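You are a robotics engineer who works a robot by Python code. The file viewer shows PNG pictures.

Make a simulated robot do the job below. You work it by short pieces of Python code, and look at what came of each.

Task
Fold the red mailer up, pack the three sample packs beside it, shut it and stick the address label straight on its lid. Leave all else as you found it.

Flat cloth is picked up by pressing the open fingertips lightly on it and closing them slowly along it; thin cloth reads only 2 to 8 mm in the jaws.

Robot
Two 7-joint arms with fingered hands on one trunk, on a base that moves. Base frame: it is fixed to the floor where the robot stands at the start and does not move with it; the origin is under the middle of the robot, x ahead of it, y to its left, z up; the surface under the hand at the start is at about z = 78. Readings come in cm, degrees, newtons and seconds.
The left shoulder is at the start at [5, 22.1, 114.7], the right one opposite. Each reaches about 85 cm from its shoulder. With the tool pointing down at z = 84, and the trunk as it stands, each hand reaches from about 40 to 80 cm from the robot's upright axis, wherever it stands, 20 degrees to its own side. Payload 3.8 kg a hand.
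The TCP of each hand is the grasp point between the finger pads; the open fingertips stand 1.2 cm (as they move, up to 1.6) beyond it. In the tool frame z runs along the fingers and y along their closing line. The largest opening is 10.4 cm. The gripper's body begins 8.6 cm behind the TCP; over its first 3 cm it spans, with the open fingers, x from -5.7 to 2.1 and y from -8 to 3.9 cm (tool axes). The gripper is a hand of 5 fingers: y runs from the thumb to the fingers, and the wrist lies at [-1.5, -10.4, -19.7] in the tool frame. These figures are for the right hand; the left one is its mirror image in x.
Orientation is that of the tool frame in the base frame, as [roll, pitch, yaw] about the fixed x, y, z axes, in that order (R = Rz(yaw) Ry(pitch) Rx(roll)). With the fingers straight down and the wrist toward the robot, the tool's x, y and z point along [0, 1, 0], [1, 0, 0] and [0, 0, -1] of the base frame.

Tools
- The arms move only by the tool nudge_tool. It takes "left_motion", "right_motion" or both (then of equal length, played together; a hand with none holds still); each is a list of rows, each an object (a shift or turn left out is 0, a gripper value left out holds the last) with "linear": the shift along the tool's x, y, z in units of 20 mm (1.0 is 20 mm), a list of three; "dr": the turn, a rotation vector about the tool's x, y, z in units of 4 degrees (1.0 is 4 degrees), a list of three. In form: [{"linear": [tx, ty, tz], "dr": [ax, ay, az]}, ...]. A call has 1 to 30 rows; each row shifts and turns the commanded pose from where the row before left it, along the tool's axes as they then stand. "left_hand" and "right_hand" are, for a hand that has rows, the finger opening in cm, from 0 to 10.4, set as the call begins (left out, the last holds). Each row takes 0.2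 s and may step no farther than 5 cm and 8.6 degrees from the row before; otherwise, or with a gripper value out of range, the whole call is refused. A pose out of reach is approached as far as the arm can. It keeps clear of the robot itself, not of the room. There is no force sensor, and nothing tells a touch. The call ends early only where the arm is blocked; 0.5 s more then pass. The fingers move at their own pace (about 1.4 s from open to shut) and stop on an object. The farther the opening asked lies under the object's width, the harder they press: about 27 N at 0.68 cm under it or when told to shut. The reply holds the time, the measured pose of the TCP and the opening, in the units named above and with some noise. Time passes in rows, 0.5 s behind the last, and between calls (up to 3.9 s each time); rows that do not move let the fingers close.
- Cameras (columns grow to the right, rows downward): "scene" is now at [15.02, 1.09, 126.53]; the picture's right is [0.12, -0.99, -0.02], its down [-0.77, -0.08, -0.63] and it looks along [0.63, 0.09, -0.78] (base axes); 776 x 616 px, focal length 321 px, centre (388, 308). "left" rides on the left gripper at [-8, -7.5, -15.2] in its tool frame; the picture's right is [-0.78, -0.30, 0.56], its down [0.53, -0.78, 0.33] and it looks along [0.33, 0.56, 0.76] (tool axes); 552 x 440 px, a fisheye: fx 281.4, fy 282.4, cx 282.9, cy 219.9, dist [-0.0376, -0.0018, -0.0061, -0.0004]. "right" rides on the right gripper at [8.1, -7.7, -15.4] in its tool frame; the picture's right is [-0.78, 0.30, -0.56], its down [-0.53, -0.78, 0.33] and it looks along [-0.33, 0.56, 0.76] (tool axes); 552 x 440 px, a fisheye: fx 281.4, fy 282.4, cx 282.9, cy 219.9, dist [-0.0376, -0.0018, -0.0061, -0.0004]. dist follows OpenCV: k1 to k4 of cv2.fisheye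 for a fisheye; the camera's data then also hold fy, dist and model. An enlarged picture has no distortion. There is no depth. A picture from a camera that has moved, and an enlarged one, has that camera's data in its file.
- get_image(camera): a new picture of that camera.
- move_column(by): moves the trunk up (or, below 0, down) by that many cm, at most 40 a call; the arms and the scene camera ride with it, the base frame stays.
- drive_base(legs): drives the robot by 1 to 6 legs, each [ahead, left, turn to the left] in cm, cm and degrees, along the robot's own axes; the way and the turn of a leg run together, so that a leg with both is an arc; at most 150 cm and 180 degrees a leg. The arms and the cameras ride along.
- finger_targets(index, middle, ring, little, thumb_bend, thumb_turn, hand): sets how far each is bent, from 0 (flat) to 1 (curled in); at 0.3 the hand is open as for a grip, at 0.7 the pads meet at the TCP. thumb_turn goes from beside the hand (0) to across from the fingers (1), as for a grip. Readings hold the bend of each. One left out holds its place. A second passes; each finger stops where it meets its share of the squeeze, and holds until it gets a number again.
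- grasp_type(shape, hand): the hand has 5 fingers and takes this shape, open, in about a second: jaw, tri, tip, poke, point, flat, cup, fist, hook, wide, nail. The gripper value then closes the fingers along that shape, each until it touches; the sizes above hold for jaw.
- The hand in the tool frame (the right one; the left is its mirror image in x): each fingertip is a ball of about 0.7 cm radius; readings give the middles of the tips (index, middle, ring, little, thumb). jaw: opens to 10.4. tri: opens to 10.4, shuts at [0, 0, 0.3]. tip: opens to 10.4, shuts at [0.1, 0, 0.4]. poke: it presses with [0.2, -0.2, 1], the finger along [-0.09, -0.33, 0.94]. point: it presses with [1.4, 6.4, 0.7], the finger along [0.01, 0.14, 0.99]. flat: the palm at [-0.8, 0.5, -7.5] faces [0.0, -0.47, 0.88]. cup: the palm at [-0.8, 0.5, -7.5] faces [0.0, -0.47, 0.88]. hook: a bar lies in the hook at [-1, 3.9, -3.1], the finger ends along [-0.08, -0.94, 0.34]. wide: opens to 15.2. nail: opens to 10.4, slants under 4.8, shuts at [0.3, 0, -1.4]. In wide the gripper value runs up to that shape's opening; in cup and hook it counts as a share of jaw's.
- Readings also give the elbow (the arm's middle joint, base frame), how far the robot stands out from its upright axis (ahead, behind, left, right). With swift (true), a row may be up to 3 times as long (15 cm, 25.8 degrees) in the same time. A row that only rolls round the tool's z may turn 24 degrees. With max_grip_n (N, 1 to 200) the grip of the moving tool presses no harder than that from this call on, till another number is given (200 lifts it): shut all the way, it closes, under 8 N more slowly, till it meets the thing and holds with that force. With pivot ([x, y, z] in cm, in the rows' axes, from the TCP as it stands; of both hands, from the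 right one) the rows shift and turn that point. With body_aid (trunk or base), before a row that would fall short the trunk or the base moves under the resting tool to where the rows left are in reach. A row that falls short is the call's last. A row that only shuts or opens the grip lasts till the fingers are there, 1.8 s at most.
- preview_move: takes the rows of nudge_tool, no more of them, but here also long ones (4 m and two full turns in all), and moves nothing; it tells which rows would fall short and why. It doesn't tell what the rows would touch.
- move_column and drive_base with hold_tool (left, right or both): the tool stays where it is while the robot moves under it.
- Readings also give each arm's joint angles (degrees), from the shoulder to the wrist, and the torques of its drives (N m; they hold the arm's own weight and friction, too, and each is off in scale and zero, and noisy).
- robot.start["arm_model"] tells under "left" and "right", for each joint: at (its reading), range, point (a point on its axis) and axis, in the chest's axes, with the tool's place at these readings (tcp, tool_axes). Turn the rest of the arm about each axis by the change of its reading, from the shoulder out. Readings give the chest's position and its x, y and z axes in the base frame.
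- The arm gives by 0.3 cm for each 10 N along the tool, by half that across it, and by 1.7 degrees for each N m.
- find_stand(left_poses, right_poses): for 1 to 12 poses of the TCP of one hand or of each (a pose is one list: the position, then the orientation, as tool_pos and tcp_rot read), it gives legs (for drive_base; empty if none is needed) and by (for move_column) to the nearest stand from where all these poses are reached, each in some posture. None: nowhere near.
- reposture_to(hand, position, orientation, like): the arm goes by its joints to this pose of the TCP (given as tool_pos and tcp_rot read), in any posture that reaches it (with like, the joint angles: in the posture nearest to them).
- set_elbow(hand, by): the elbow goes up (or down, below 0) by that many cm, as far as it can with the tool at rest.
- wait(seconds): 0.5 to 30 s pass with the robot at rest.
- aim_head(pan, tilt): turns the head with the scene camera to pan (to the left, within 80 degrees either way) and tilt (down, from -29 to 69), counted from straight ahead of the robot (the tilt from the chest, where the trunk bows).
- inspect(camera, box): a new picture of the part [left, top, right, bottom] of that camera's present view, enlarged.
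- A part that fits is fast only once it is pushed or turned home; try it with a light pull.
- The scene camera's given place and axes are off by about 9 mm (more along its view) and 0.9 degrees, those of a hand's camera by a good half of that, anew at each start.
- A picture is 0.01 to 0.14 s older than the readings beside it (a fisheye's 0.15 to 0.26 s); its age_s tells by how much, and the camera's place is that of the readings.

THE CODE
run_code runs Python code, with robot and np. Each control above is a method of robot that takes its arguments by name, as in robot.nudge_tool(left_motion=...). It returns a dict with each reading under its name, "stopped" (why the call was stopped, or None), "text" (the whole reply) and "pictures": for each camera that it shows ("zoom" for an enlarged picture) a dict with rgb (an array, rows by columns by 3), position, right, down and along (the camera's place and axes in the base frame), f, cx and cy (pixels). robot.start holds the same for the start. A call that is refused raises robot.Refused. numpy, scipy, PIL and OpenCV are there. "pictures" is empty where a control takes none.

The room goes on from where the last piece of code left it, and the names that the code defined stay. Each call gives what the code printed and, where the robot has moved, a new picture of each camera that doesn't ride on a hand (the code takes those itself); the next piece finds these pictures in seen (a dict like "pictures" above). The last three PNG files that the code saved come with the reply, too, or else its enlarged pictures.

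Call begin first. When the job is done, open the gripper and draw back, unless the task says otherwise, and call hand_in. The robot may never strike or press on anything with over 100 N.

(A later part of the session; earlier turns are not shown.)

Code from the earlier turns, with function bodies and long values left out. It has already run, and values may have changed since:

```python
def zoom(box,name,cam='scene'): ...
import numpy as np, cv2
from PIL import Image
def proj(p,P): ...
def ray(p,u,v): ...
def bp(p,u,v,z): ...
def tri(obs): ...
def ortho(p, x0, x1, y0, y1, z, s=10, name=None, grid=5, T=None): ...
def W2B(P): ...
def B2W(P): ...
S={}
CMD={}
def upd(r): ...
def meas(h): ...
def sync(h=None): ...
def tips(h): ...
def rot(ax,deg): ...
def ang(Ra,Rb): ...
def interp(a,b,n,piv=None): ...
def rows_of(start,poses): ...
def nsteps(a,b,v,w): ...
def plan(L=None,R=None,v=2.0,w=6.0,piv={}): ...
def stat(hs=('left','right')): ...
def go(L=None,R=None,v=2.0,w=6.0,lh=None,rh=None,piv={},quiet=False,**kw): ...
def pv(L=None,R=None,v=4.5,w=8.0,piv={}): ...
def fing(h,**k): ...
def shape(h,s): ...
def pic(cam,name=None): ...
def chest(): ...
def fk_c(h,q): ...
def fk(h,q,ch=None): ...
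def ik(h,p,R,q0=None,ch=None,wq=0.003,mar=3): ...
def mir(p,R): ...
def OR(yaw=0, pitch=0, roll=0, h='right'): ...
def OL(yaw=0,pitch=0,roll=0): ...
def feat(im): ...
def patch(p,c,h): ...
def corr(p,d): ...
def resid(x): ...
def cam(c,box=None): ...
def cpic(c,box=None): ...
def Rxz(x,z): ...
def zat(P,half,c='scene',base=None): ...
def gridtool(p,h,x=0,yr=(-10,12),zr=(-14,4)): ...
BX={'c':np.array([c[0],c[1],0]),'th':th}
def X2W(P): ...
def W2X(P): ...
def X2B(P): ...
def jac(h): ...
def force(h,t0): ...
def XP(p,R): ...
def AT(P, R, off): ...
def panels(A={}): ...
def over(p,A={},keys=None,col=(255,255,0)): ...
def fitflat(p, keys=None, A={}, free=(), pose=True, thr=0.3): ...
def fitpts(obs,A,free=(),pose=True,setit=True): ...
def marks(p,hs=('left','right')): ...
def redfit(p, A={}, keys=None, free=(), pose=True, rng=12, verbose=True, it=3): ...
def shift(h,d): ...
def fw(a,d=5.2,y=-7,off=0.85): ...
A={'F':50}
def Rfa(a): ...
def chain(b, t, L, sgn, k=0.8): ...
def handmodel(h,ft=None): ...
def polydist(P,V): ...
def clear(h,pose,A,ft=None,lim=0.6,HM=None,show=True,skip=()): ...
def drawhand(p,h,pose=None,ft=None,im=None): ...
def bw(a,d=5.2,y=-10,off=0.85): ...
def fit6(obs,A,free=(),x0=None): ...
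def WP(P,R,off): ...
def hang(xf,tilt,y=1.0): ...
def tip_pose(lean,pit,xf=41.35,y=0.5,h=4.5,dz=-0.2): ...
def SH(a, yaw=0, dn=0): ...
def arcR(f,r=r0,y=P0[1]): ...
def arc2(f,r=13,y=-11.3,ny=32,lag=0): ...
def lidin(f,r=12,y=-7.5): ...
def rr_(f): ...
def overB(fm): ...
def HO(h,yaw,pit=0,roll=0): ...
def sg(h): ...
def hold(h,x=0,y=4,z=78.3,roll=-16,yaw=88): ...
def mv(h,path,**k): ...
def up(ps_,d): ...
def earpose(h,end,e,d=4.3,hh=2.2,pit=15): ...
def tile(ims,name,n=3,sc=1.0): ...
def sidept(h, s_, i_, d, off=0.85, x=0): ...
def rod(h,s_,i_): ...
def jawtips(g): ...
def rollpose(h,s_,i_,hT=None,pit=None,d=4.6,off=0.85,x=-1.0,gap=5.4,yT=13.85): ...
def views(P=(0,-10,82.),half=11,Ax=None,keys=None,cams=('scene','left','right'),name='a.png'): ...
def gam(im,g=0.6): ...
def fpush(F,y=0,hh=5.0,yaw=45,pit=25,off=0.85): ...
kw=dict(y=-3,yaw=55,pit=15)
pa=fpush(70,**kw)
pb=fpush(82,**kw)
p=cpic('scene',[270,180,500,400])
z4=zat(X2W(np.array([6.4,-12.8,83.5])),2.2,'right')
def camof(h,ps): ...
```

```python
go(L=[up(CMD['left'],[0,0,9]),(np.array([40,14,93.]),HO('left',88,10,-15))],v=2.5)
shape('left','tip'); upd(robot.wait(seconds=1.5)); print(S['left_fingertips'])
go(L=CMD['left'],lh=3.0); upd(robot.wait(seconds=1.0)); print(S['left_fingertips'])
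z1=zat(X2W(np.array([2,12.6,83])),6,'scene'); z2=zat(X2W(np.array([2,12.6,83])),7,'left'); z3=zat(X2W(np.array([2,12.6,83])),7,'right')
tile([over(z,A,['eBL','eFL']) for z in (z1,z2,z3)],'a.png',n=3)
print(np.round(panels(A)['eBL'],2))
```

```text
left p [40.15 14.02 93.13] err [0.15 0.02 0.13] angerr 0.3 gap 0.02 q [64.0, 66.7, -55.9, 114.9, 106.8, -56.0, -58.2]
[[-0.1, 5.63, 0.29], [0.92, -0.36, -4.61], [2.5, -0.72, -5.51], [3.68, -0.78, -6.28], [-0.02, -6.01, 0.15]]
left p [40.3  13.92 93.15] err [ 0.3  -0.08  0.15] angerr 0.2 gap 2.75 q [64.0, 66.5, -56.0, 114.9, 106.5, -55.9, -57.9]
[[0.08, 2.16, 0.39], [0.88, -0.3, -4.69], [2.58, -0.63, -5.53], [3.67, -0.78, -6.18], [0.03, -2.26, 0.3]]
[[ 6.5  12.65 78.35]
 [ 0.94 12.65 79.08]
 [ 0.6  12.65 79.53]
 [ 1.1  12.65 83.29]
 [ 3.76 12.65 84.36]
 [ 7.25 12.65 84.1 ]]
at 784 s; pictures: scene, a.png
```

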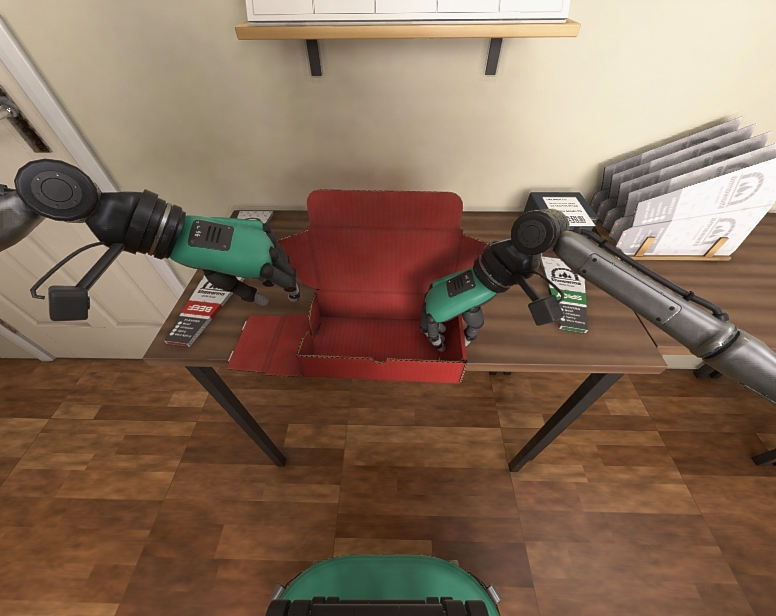

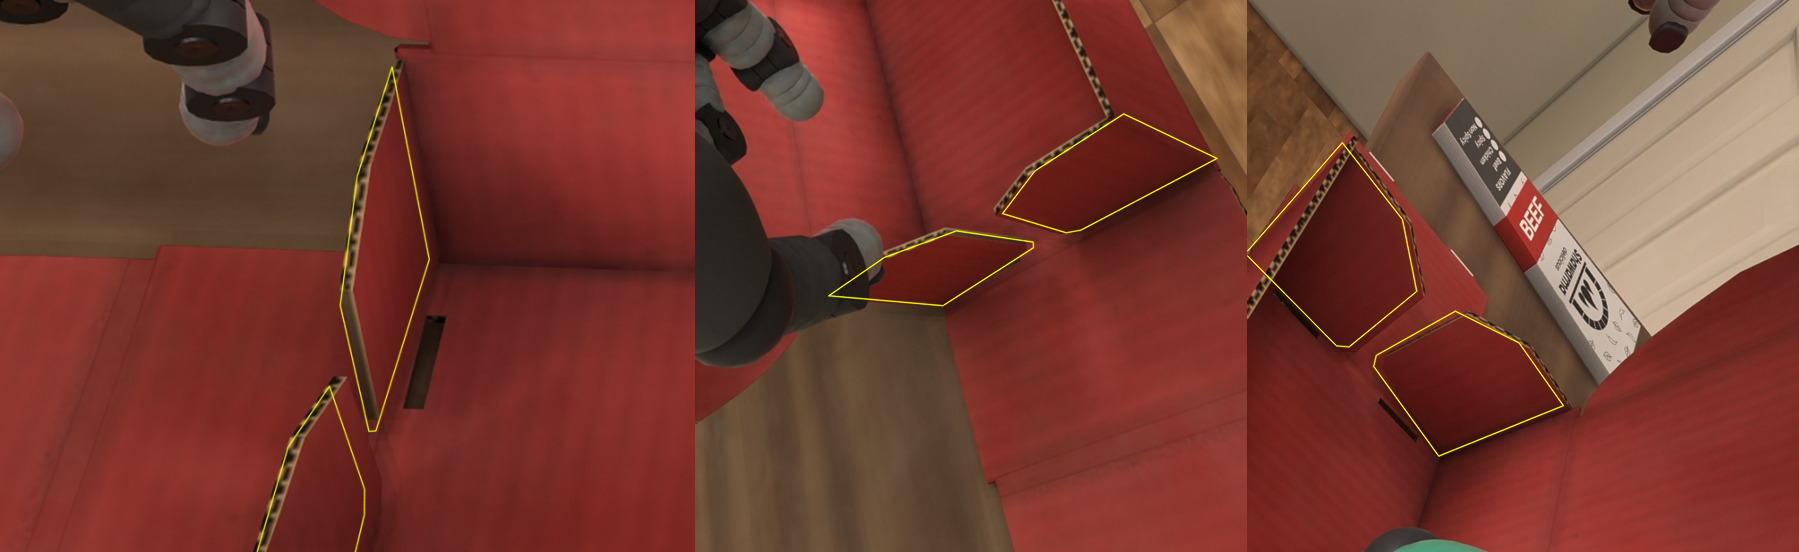

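```python
def earpinch(B,roll=-22,pit=10,r=(4.9,3.7)):
    # point on the ear: r=(distance from the wall, height along the wall)
    a=np.radians(B); u=np.array([np.cos(a),0,np.sin(a)]); n=np.array([-np.sin(a),0,np.cos(a)])
    P=np.array([6.45,12.65,78.0])+u*r[1]+n*r[0]
    return AT(P,rot('y',-(B-82.5))@HO('left',90,pit,roll),[0,0,0.35])
for roll in (-15,-22,-30):
    ps=earpinch(82.5,roll); print(roll,np.round(W2X(ps[0]),2),ik('left',*ps)[1]); clear('left',ps,A,lim=1.5)
    ps=earpinch(90,roll); print(np.round(W2X(ps[0]),2),ik('left',*ps)[1]); clear('left',ps,dict(A,B=90),lim=1.5)
clear('right',meas('right'),dict(A,B=90),lim=1.5)
```

```text
-15 [ 1.99 12.71 82.64] 0.0011875908162413816
{'eBL': ('middle2', 1.2)}
[ 1.42 12.71 82.02] 0.0011116047512979693
{'eBL': ('middle2', 1.2)}
-22 [ 1.95 12.71 82.63] 0.0010935941760957558
{'eBL': ('index3', 1.3)}
[ 1.38 12.71 82.  ] 0.0013833169363800333
{'eBL': ('index3', 1.3)}
-30 [ 1.9  12.71 82.61] 0.0013567709314375683
{'eBL': ('index3', 1.3)}
[ 1.34 12.71 81.97] 0.001982669212269246
{'eFL': ('middle2', 1.5), 'eBL': ('index3', 1.3)}
{'eFR': ('thumb3', 0.3), 'eBR': ('thumb3', 0.8), 'lid': ('palm', 1.3), 'wR': ('palm', 1.5), 'sR': ('thumb3', -0.1), 'iR': ('middle3', -0.7)}
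at 784 s; pictures: none, as the robot has not moved
```

```python
ps=earpinch(82.5,-18)
go(L=[up(ps,[-0.5,0,5]),ps],v=1.5)
go(L=[ps]*3,lh=0.0,max_grip_n=12); upd(robot.wait(seconds=0.5)); print(S['left_finger_gap'])
fing('right',index=0.57,middle=0.57,ring=0.58); print(S['right_bend'],S['right_finger_gap'])
for B in (85,87.5,90):
    go(L=earpinch(B,-18),v=0.2,w=1.5,quiet=True); print(B,np.round(meas('left')[0]-CMD['left'][0],2),np.round(meas('right')[0]-CMD['right'][0],2),S['right_finger_gap'],S['right_bend'])
p=cpic('scene',[270,180,500,400]); A['B']=88; redfit(p,A,['lid','tuck','wR','F'],free=('F','B'),pose=True)
z4=zat(X2W(np.array([6.4,-12.8,83.5])),2.2,'right'); z2=zat(X2W(np.array([0,-11,81])),8,'left')
tile([gam(z4['rgb']),gam(z2['rgb']),over(p,A,['lid','tuck','wL','wR','F','B'])],'a.png',n=3)
```

```text
left p [44.76 12.16 82.58] err [ 0.23 -0.1  -0.06] angerr 0.2 gap 2.78 q [58.5, 54.9, -61.5, 99.0, 104.3, -50.9, -75.7]
left p [44.68 12.03 82.61] err [ 0.15 -0.23 -0.03] angerr 0.2 gap 0.01 q [58.5, 55.0, -61.5, 99.3, 104.1, -50.7, -75.4]
0.01
[0.55, 0.54, 0.57, 0.61, 0.57, 1.0] 3.55
85 [ 0.12 -0.09  0.06] [ 0.03 -0.09  0.01] 3.16 [0.58, 0.56, 0.57, 0.61, 0.57, 1.0]
87.5 [ 0.   -0.08  0.11] [ 0.03 -0.09  0.01] 3.56 [0.55, 0.57, 0.57, 0.61, 0.57, 1.0]
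90 [ 0.16 -0.23  0.04] [ 0.03 -0.09  0.03] 3.51 [0.55, 0.56, 0.57, 0.61, 0.57, 1.0]
n 107 med 0.51 c [41.85 -0.47  0.  ] th -2.0 {'F': 89.0, 'B': 88.8}
at 794 s; pictures: scene, a.png
```

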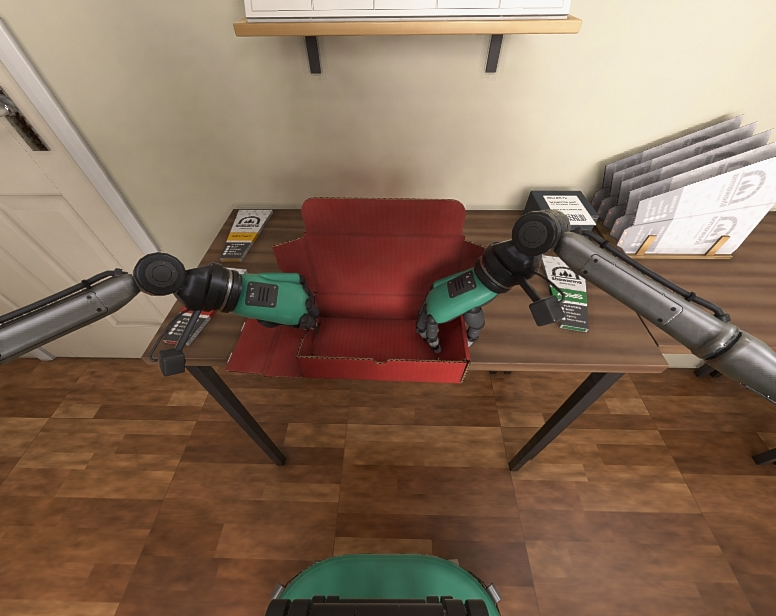

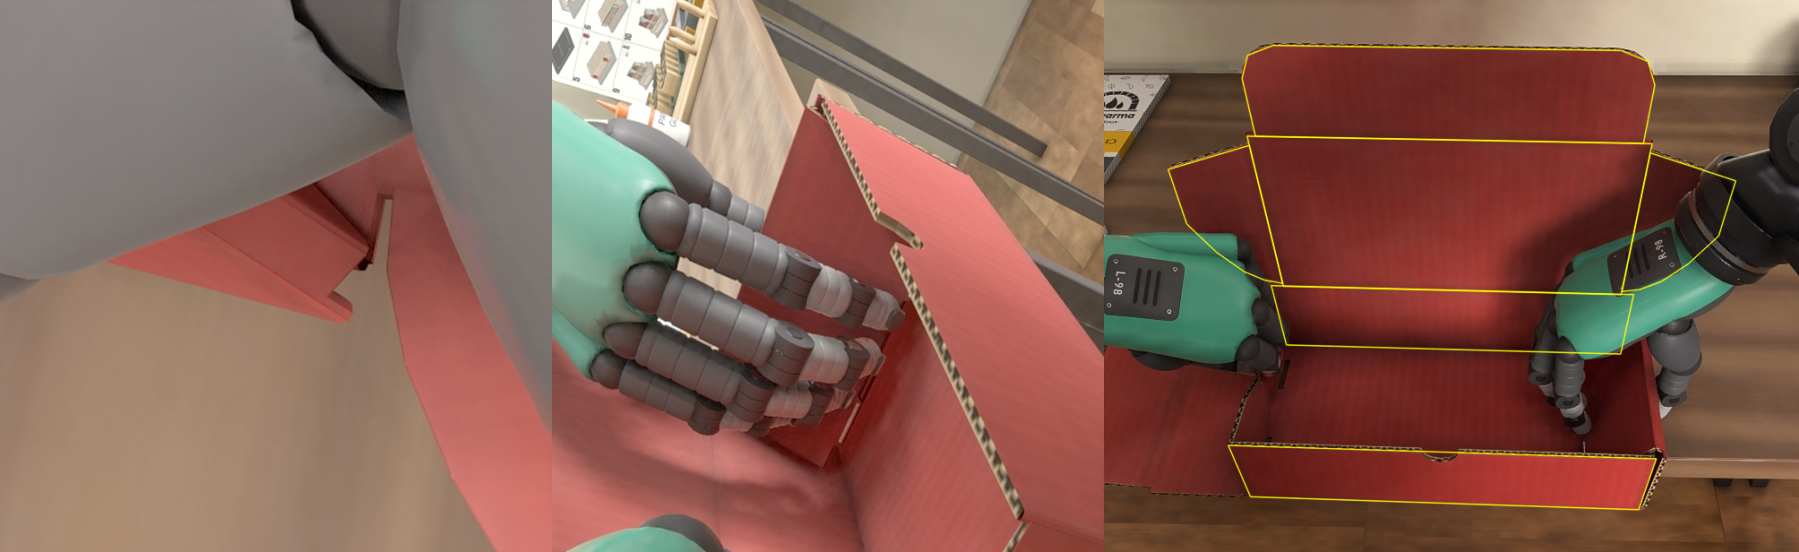

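```python
for b in (0.64,0.70):
    r=fing('right',index=b,middle=b,ring=b-0.01)
    for i in range(2):
        print(S['right_bend'],S['right_finger_gap'],np.round(meas('right')[0]-CMD['right'][0],2),np.round(W2X(tips('right')),1).tolist())
        upd(robot.wait(seconds=0.7))
z1=zat(X2W(np.array([-3,-11,81])),6,'scene'); z4=zat(X2W(np.array([0,-12.5,83.5])),6,'right'); z2=zat(X2W(np.array([0,-11,80])),7,'left')
tile([gam(z1['rgb']),gam(z2['rgb']),gam(z4['rgb'])],'a.png',n=3)
```

```text
[0.63, 0.62, 0.63, 0.61, 0.56, 1.0] 2.82 [ 0.03 -0.11  0.03] [[-1.5, -9.6, 80.7], [0.2, -9.3, 80.7], [1.8, -9.3, 81.2], [3.3, -8.7, 82.3], [-0.7, -13.9, 81.2]]
[0.64, 0.64, 0.63, 0.61, 0.56, 1.0] 2.75 [ 0.03 -0.09  0.01] [[-1.5, -9.6, 80.7], [0.1, -9.5, 80.7], [1.8, -9.2, 81.2], [3.3, -8.7, 82.3], [-0.8, -13.8, 81.2]]
[0.7, 0.71, 0.69, 0.61, 0.57, 1.0] 1.92 [ 0.03 -0.06  0.01] [[-1.5, -10.6, 80.8], [0.1, -10.9, 80.9], [1.8, -10.1, 81.2], [3.3, -8.7, 82.3], [-0.8, -13.8, 81.2]]
[0.7, 0.71, 0.69, 0.61, 0.57, 1.0] 1.87 [ 0.03 -0.06  0.01] [[-1.5, -10.6, 80.8], [0.1, -10.8, 80.9], [1.8, -10.1, 81.2], [3.3, -8.7, 82.3], [-0.8, -13.8, 81.2]]
at 799 s; pictures: scene, a.png
```

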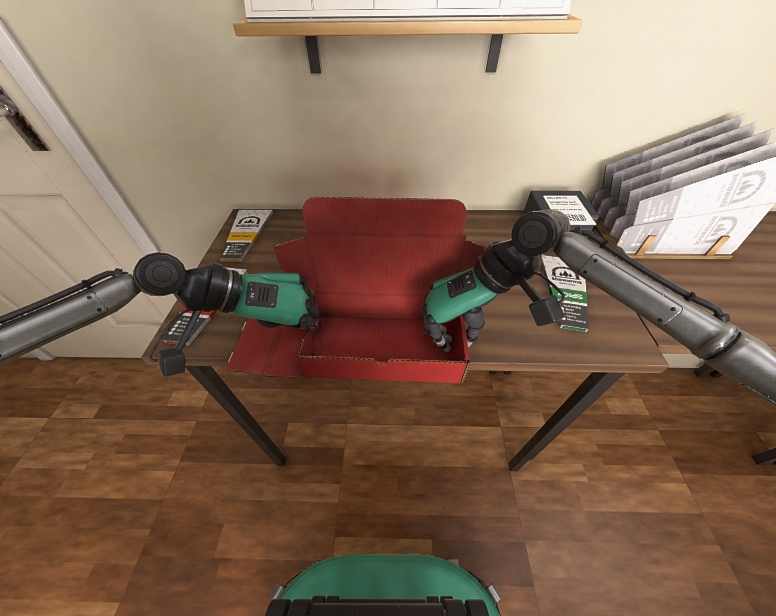

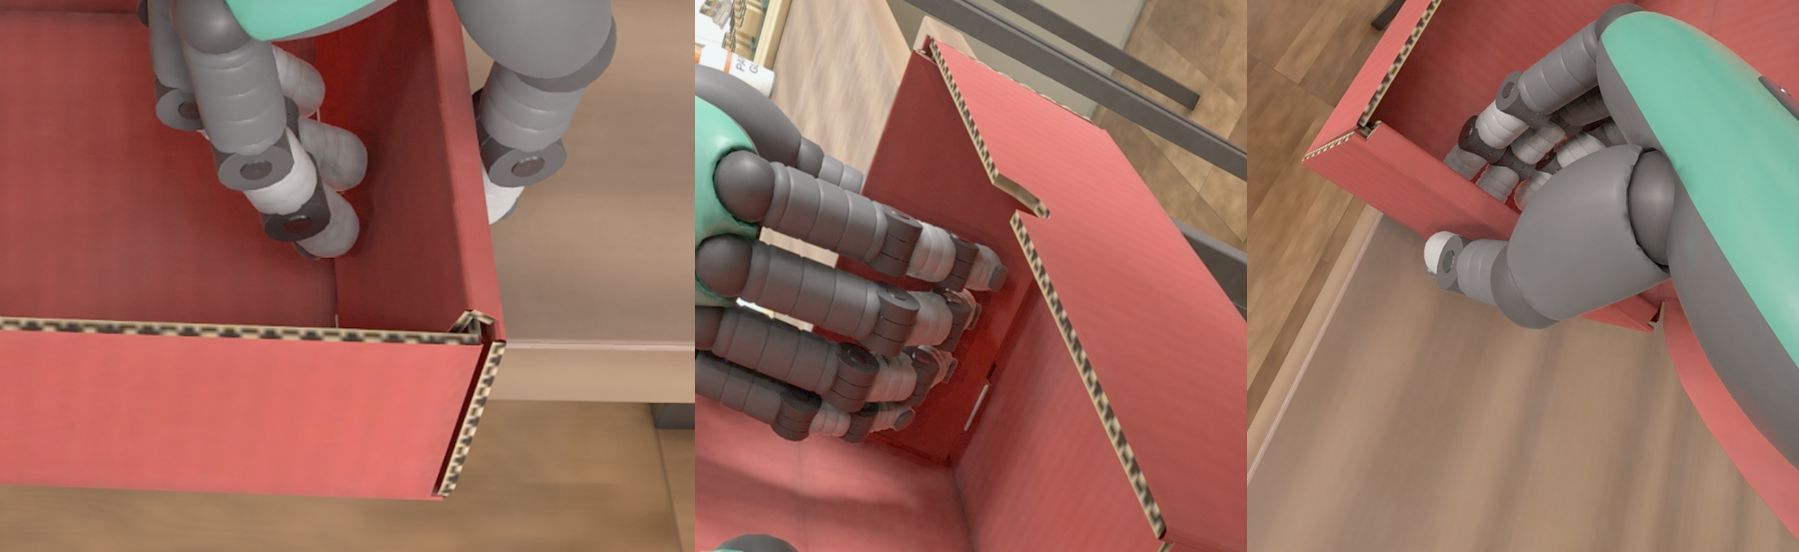

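```python
for b in (0.75,0.80):
    r=fing('right',index=b,middle=b-0.015,ring=b)
    for i in range(2):
        print(S['right_bend'],S['right_finger_gap'],np.round(meas('right')[0]-CMD['right'][0],2),np.round(W2X(tips('right')),1).tolist())
        upd(robot.wait(seconds=0.7))
z1=zat(X2W(np.array([-3,-11,81])),6,'scene'); z4=zat(X2W(np.array([0,-12.5,83.5])),6,'right'); z2=zat(X2W(np.array([2,-12,79])),5,'left')
tile([gam(z1['rgb']),gam(z2['rgb']),gam(z4['rgb'])],'a.png',n=3)
```

```text
[0.71, 0.73, 0.75, 0.61, 0.57, 1.0] 1.79 [ 0.03 -0.06  0.02] [[-1.4, -10.7, 81.0], [0.1, -10.8, 81.4], [1.7, -11.3, 82.2], [3.3, -8.6, 82.3], [-0.8, -13.9, 81.2]]
[0.71, 0.73, 0.76, 0.61, 0.57, 1.0] 1.8 [ 0.03 -0.06  0.01] [[-1.4, -10.7, 81.0], [0.1, -10.8, 81.3], [1.6, -11.4, 82.3], [3.3, -8.6, 82.3], [-0.8, -13.9, 81.2]]
[0.76, 0.78, 0.77, 0.61, 0.58, 1.0] 1.05 [ 0.03 -0.07  0.01] [[-1.3, -11.6, 81.7], [0.2, -11.5, 82.6], [1.6, -11.7, 82.6], [3.3, -8.7, 82.2], [-0.8, -14.0, 81.1]]
[0.78, 0.78, 0.78, 0.61, 0.57, 1.0] 0.98 [ 0.03 -0.06  0.  ] [[-1.4, -11.9, 82.3], [0.1, -11.6, 82.3], [1.6, -11.7, 82.8], [3.3, -8.6, 82.2], [-0.8, -13.9, 81.1]]
at 804 s; pictures: scene, a.png
```

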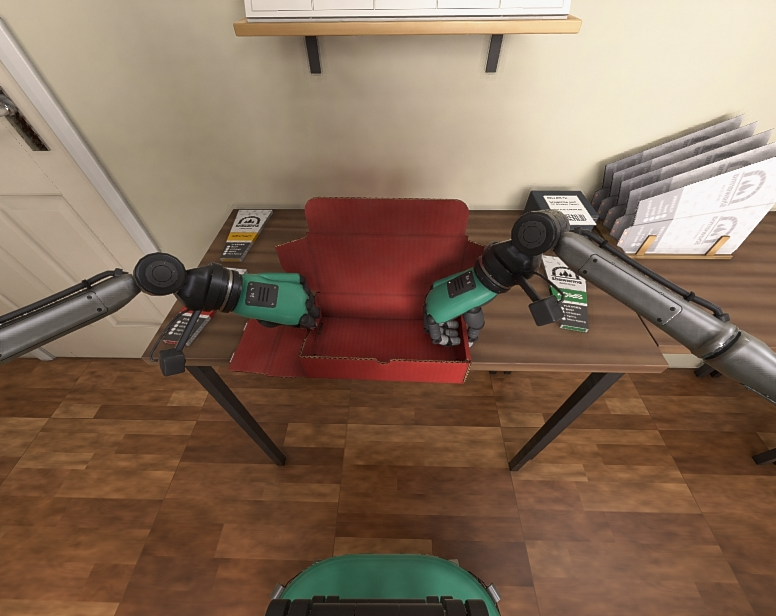

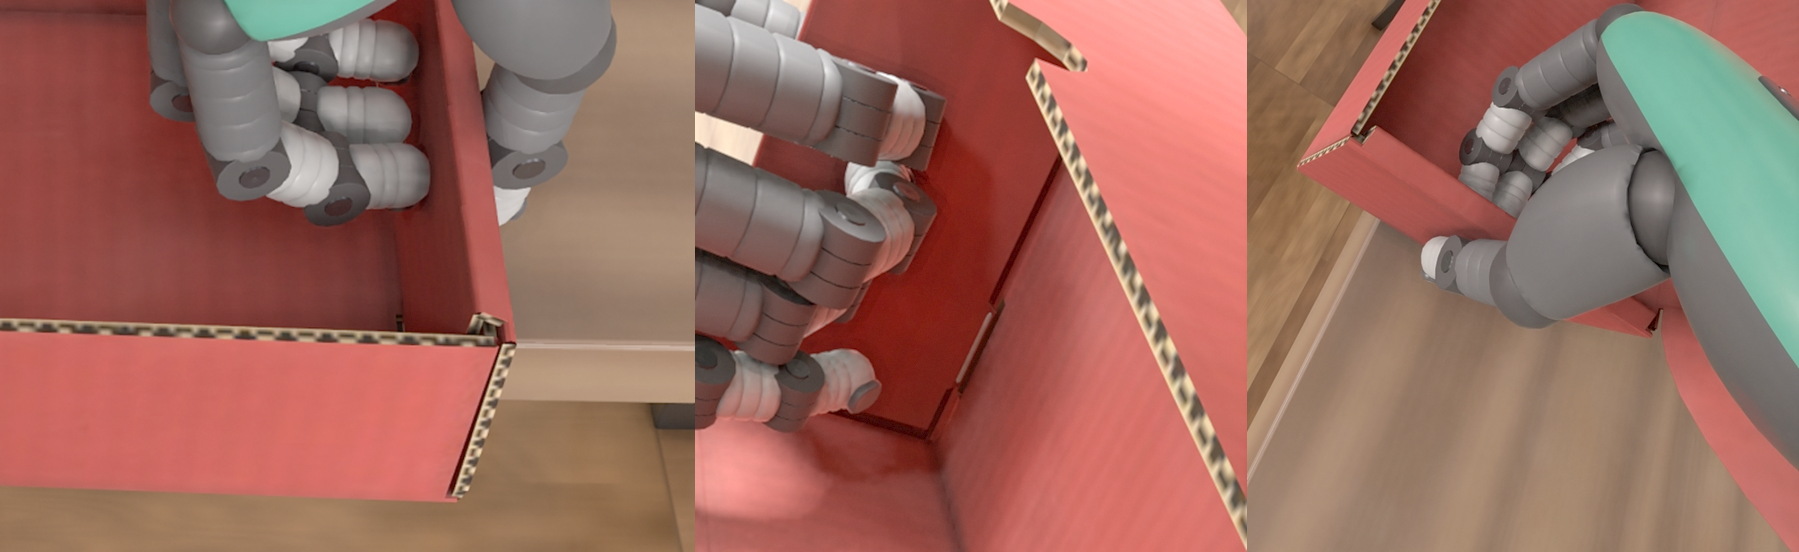

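```python
p=cpic('scene',[270,180,500,400]); redfit(p,A,['lid','tuck','wR','F'],free=('F','B'),pose=True)
z1=zat(X2W(np.array([-3,-12.2,78.3])),2,'scene'); z2=zat(X2W(np.array([3.45,-12.2,78.3])),2.2,'left'); z3=zat(X2W(np.array([-6.2,-12.6,84.3])),1.6,'right'); z4=zat(X2W(np.array([-6.2,-12.6,84.3])),2.2,'left')
tile([gam(z['rgb'],0.5) for z in (z1,z2,z3,z4)],'a.png',n=2)
```

```text
n 107 med 0.30 c [41.84 -0.88  0.  ] th -2.2 {'F': 89.0, 'B': 88.7}
at 804 s; pictures: a.png
```

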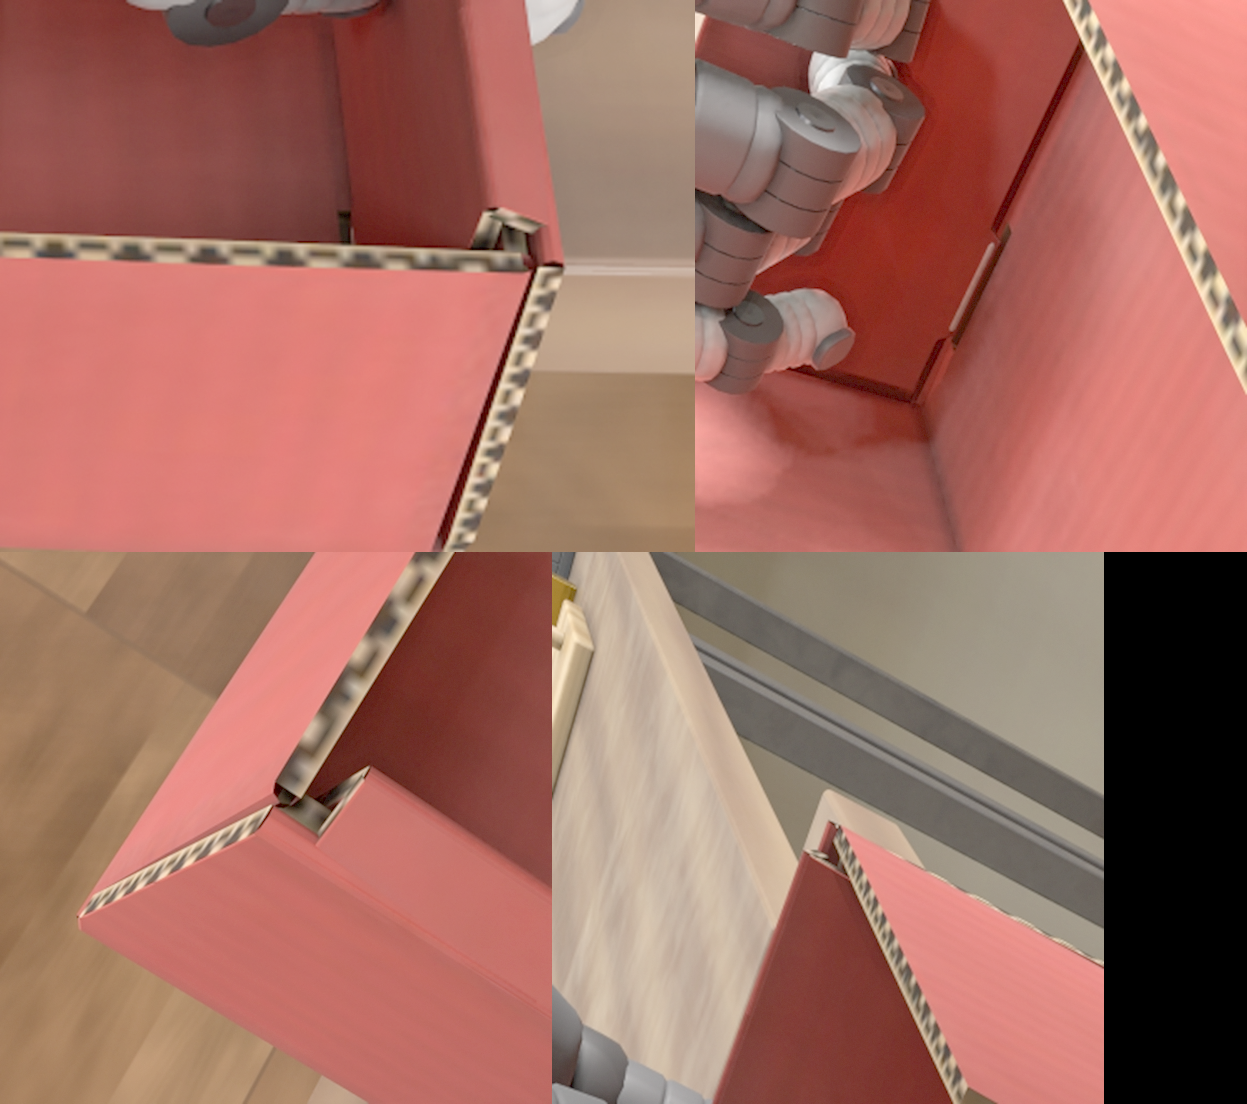

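```python
pR,RR=CMD['right']; base_R=(pR.copy(),RR.copy())
T=tips('right')[4]
ims=[]
for a,dz in[(4,0.25),(8,0.5),(10,0.8)]:
    Q=rot('x',-a)   # finger side (+y) goes down
    ps=(T+Q@(pR-T)+[0,0,-dz],Q@RR)
    go(R=[ps,ps],v=0.2,w=2,quiet=True)
    print(a,dz,S['right_bend'],S['right_finger_gap'],np.round(meas('right')[0]-CMD['right'][0],2),np.round(W2X(tips('right')),1).tolist())
    ims.append(gam(zat(X2W(np.array([3.45,-12.2,78.3])),2.2,'left')['rgb'],0.5))
    ims.append(gam(zat(X2W(np.array([-6,-12.5,84])),2,'scene')['rgb'],0.5))
tile(ims[0::2]+ims[1::2],'a.png',n=3)
```

```text
4 0.25 [0.8, 0.78, 0.8, 0.61, 0.56, 1.0] 1.29 [-0.01 -0.04  0.15] [[-1.3, -11.5, 82.5], [0.1, -11.1, 82.1], [1.6, -11.4, 83.0], [3.3, -8.1, 81.8], [-0.7, -13.7, 81.0]]
8 0.5 [0.79, 0.78, 0.8, 0.61, 0.54, 1.0] 1.28 [-0.12 -0.2   0.16] [[-1.4, -11.5, 81.9], [-0.0, -11.2, 81.7], [1.4, -11.5, 82.8], [3.2, -8.3, 81.2], [-0.8, -14.1, 80.9]]
10 0.8 [0.8, 0.78, 0.81, 0.61, 0.53, 0.99] 1.45 [ 0.15 -0.09  0.56] [[-1.2, -11.5, 82.2], [0.2, -11.1, 81.7], [1.5, -11.4, 83.0], [3.5, -8.1, 81.1], [-0.7, -14.1, 81.0]]
at 808 s; pictures: scene, a.png
```

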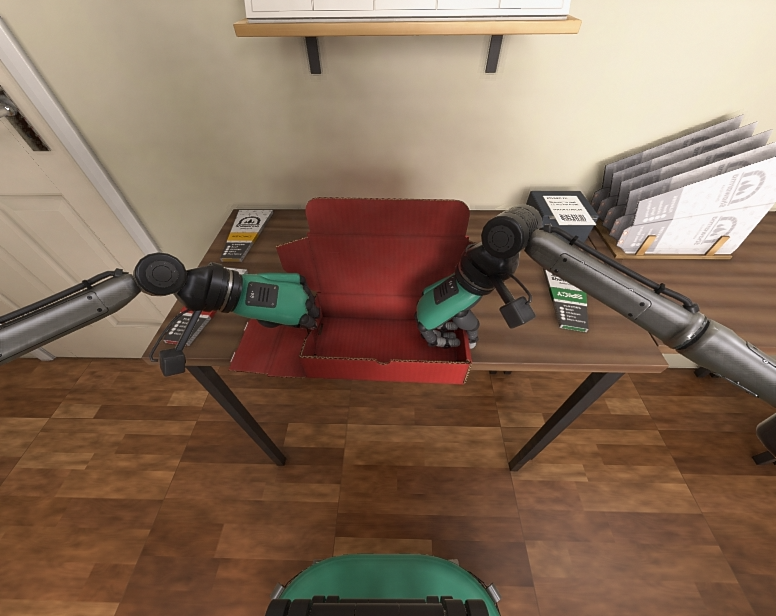

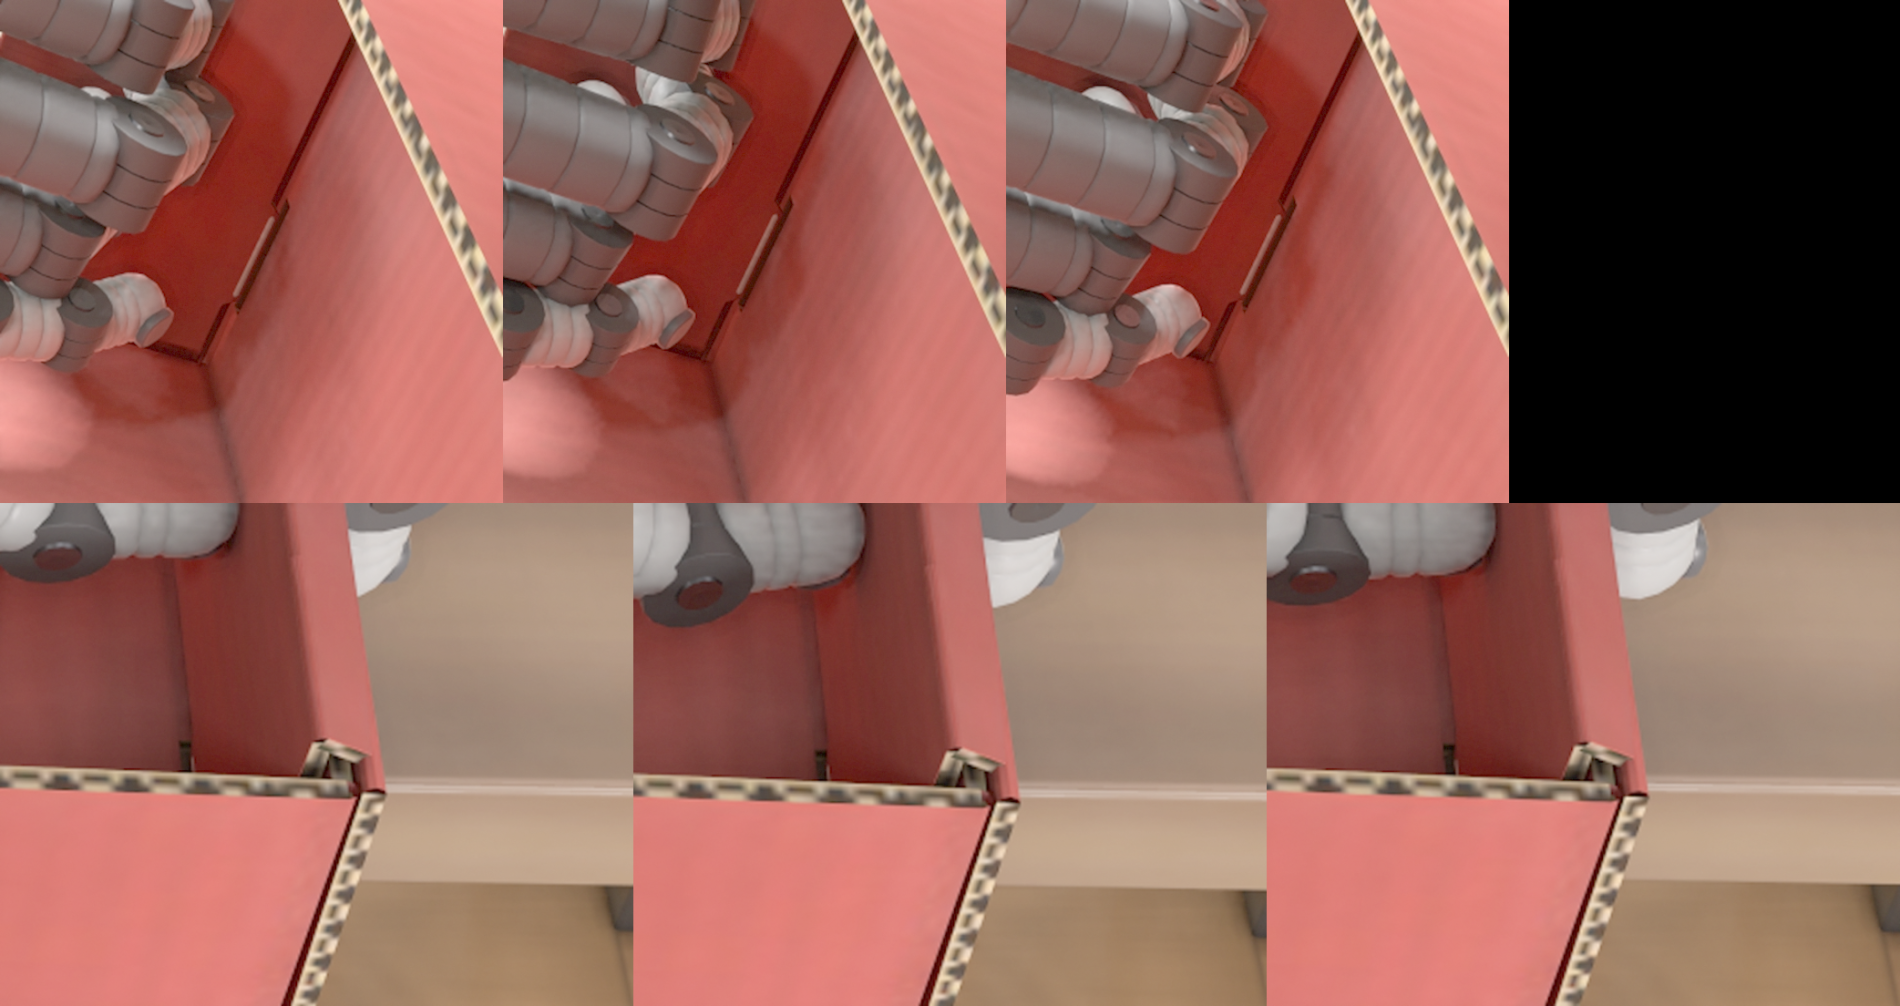

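```python
go(R=base_R,v=0.3,w=3,quiet=True)
ims=[gam(zat(X2W(np.array([3.45,-12.2,78.3])),2.2,'left')['rgb'],0.5),gam(zat(X2W(np.array([-4,-12.5,82])),4,'scene')['rgb'],0.5)]
for b in (0.72,0.66):
    r=fing('right',index=b,middle=b,ring=b); upd(robot.wait(seconds=0.7))
    print(S['right_bend'],S['right_finger_gap'],np.round(meas('right')[0]-CMD['right'][0],2),np.round(W2X(tips('right')),1).tolist())
    ims.append(gam(zat(X2W(np.array([3.45,-12.2,78.3])),2.2,'left')['rgb'],0.5))
    ims.append(gam(zat(X2W(np.array([-4,-12.5,82])),4,'scene')['rgb'],0.5))
tile(ims[0::2]+ims[1::2],'a.png',n=3)
```

```text
[0.74, 0.72, 0.73, 0.61, 0.56, 1.0] 1.68 [-0.04 -0.12  0.07] [[-1.3, -10.9, 81.6], [0.1, -10.3, 81.3], [1.8, -10.5, 81.7], [3.3, -8.3, 82.3], [-0.8, -14.0, 81.3]]
[0.69, 0.66, 0.66, 0.61, 0.56, 1.0] 2.93 [-0.05 -0.12  0.06] [[-1.2, -9.5, 81.0], [0.1, -9.5, 80.8], [1.8, -9.3, 81.2], [3.3, -8.3, 82.3], [-0.7, -13.9, 81.2]]
at 813 s; pictures: scene, a.png
```

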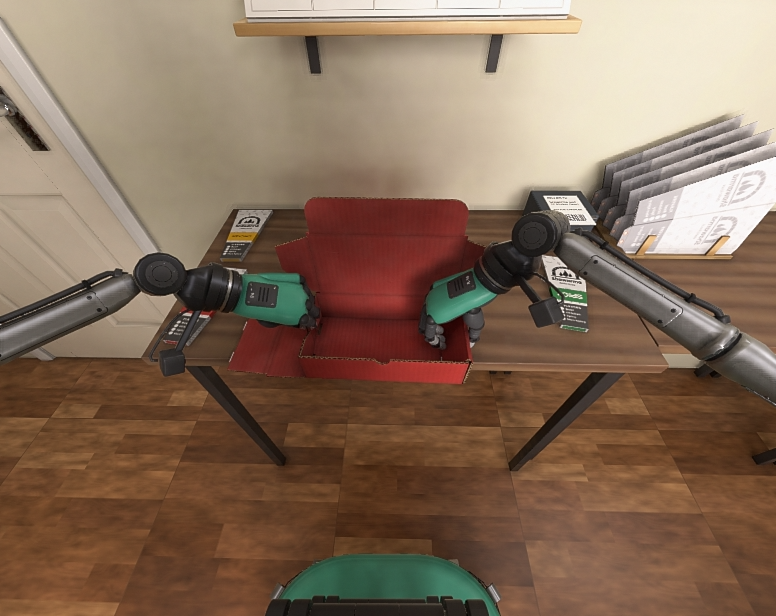

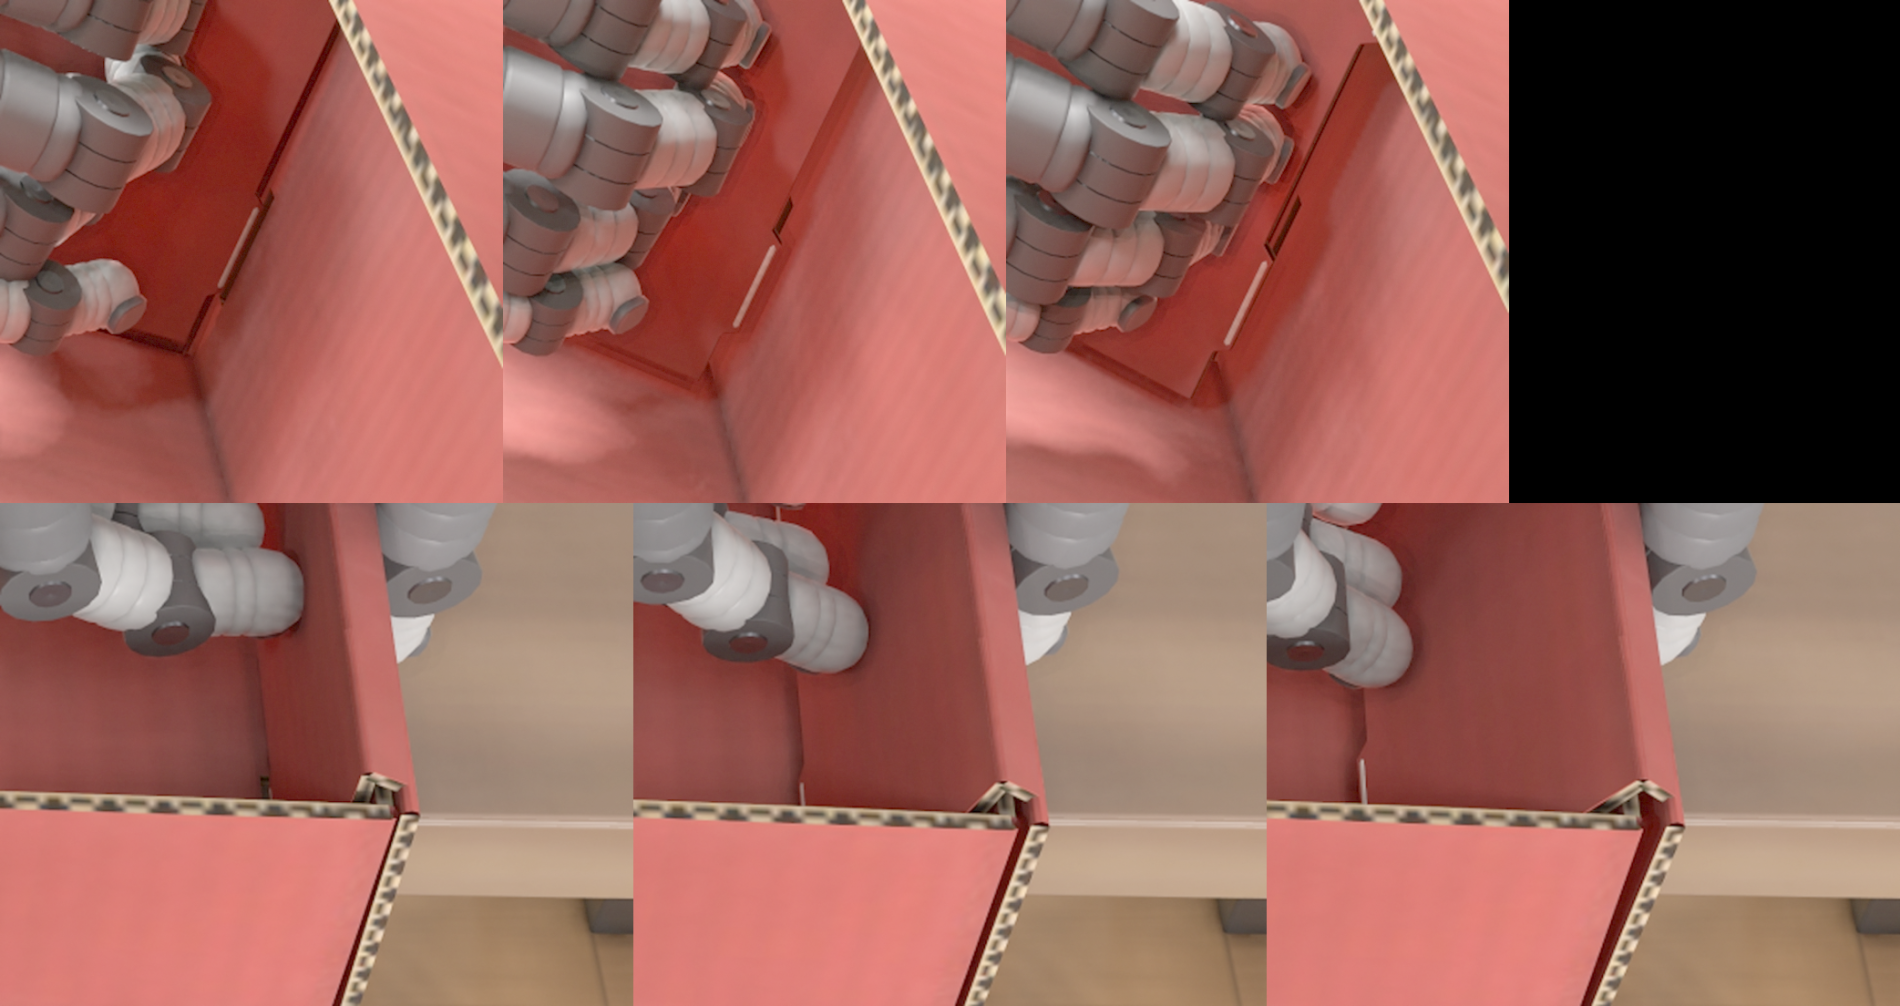

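```python
p=cpic('scene',[270,180,500,400]); redfit(p,A,['lid','tuck','wR','F'],free=('F','B'),pose=True)
pm,Rm=meas('right'); print(np.round(W2X(pm),2))
def sqz(h,g,z=81.3,x=-0.8,pit=-2):
    return XP(np.array([x,sg(h)*(13.85-0.75-g/2),z]),HO(h,90,pit))
for g,ask in[(2.6,2.6),(1.8,1.8),(1.1,1.1),(0.8,0.0)]:
    ps=sqz('right',g)
    go(R=[ps,ps],v=0.5,w=3,rh=ask,max_grip_n=25,quiet=True)
    print(S['right_bend'],S['right_finger_gap'],np.round(meas('right')[0]-CMD['right'][0],2),np.round(W2X(tips('right')),1).tolist())
upd(robot.wait(seconds=0.7))
p=cpic('scene',[270,180,500,400]); redfit(p,A,['lid','tuck','wR','F'],free=('F','B'),pose=True)
ims=[gam(zat(X2W(np.array([3.45,-12.2,78.3])),2.2,'left')['rgb'],0.5),gam(zat(X2W(np.array([-4,-12.5,82])),4,'scene')['rgb'],0.5)]
tile(ims,'a.png',n=2)
```

```text
n 107 med 0.65 c [41.77 -0.82  0.  ] th -2.4 {'F': 89.0, 'B': 88.6}
[ -0.83 -10.77  81.33]
[0.6, 0.59, 0.6, 0.6, 0.61, 1.0] 2.58 [ 0.16 -0.07  0.09] [[-1.2, -9.7, 80.9], [0.5, -9.8, 80.9], [2.2, -9.8, 81.4], [3.6, -9.6, 82.5], [-0.6, -13.7, 81.3]]
[0.67, 0.66, 0.64, 0.65, 0.65, 1.0] 1.87 [ 0.12 -0.02  0.03] [[-1.3, -10.9, 81.0], [0.4, -10.9, 81.1], [2.2, -10.7, 81.3], [3.6, -10.5, 82.4], [-0.8, -12.7, 81.4]]
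[0.68, 0.67, 0.67, 0.68, 0.67, 1.0] 1.22 [-0.09 -0.05  0.06] [[-1.4, -11.5, 81.0], [0.2, -11.4, 81.1], [2.0, -11.4, 81.4], [3.4, -11.4, 82.5], [-0.9, -13.4, 81.3]]
[0.68, 0.68, 0.67, 0.69, 0.67, 1.0] 1.01 [ 0.05 -0.02 -0.05] [[-1.4, -11.7, 80.9], [0.3, -11.7, 81.0], [1.9, -11.5, 81.2], [3.6, -11.6, 82.4], [-0.7, -13.4, 81.2]]
n 114 med 0.74 c [41.66 -0.78  0.  ] th -2.4 {'F': 88.9, 'B': 88.8}
at 818 s; pictures: scene, a.png
```

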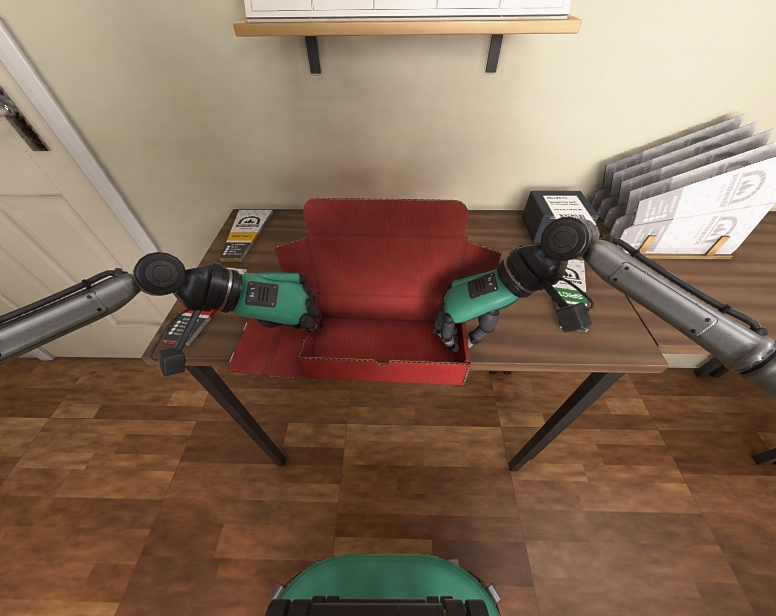

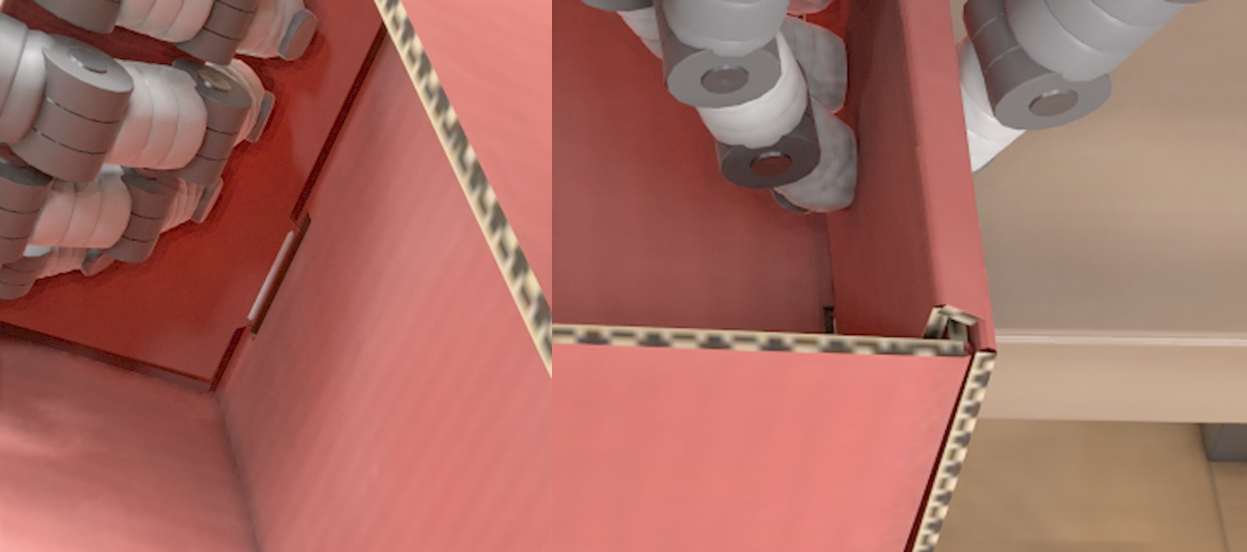

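```python
def boxmove(c,th,hs=('left','right'),dz=0.0):
    Q=rot('z',th-BX['th']); c0=np.array(BX['c'],float); c=np.array([c[0],c[1],0.])
    return {h:(c+Q@(CMD[h][0]-c0)+[0,0,dz],Q@CMD[h][1]) for h in hs}
T_=boxmove((46.8,0.0),0.0)
go(L=[up(CMD['left'],[0,0,0.2]),up(T_['left'],[0,0,0.2]),T_['left']],R=[up(CMD['right'],[0,0,0.2]),up(T_['right'],[0,0,0.2]),T_['right']],v=0.6,w=1)
BX['c']=np.array([46.8,0,0.]); BX['th']=0.0
p=cpic('scene',[270,170,500,390]); redfit(p,A,['lid','tuck','wR','F'],free=('F','B'),pose=True)
Image.fromarray(over(p,A,['lid','tuck','wL','wR','F','B'])).save('a.png')
```

```text
left p [48.51 13.19 82.25] err [-0.05  0.04  0.24] angerr 0.3 gap 0.01 q [58.3, 53.5, -61.5, 95.1, 102.9, -45.2, -81.3]
right p [ 46.2  -12.86  81.22] err [ 0.07 -0.12 -0.08] angerr 0.1 gap 0.91 q [58.7, 37.8, -50.9, 83.5, 87.5, -77.5, -58.8]
n 110 med 0.37 c [46.91 -0.11  0.  ] th -0.2 {'F': 88.4, 'B': 88.7}
at 821 s; pictures: scene, a.png
```

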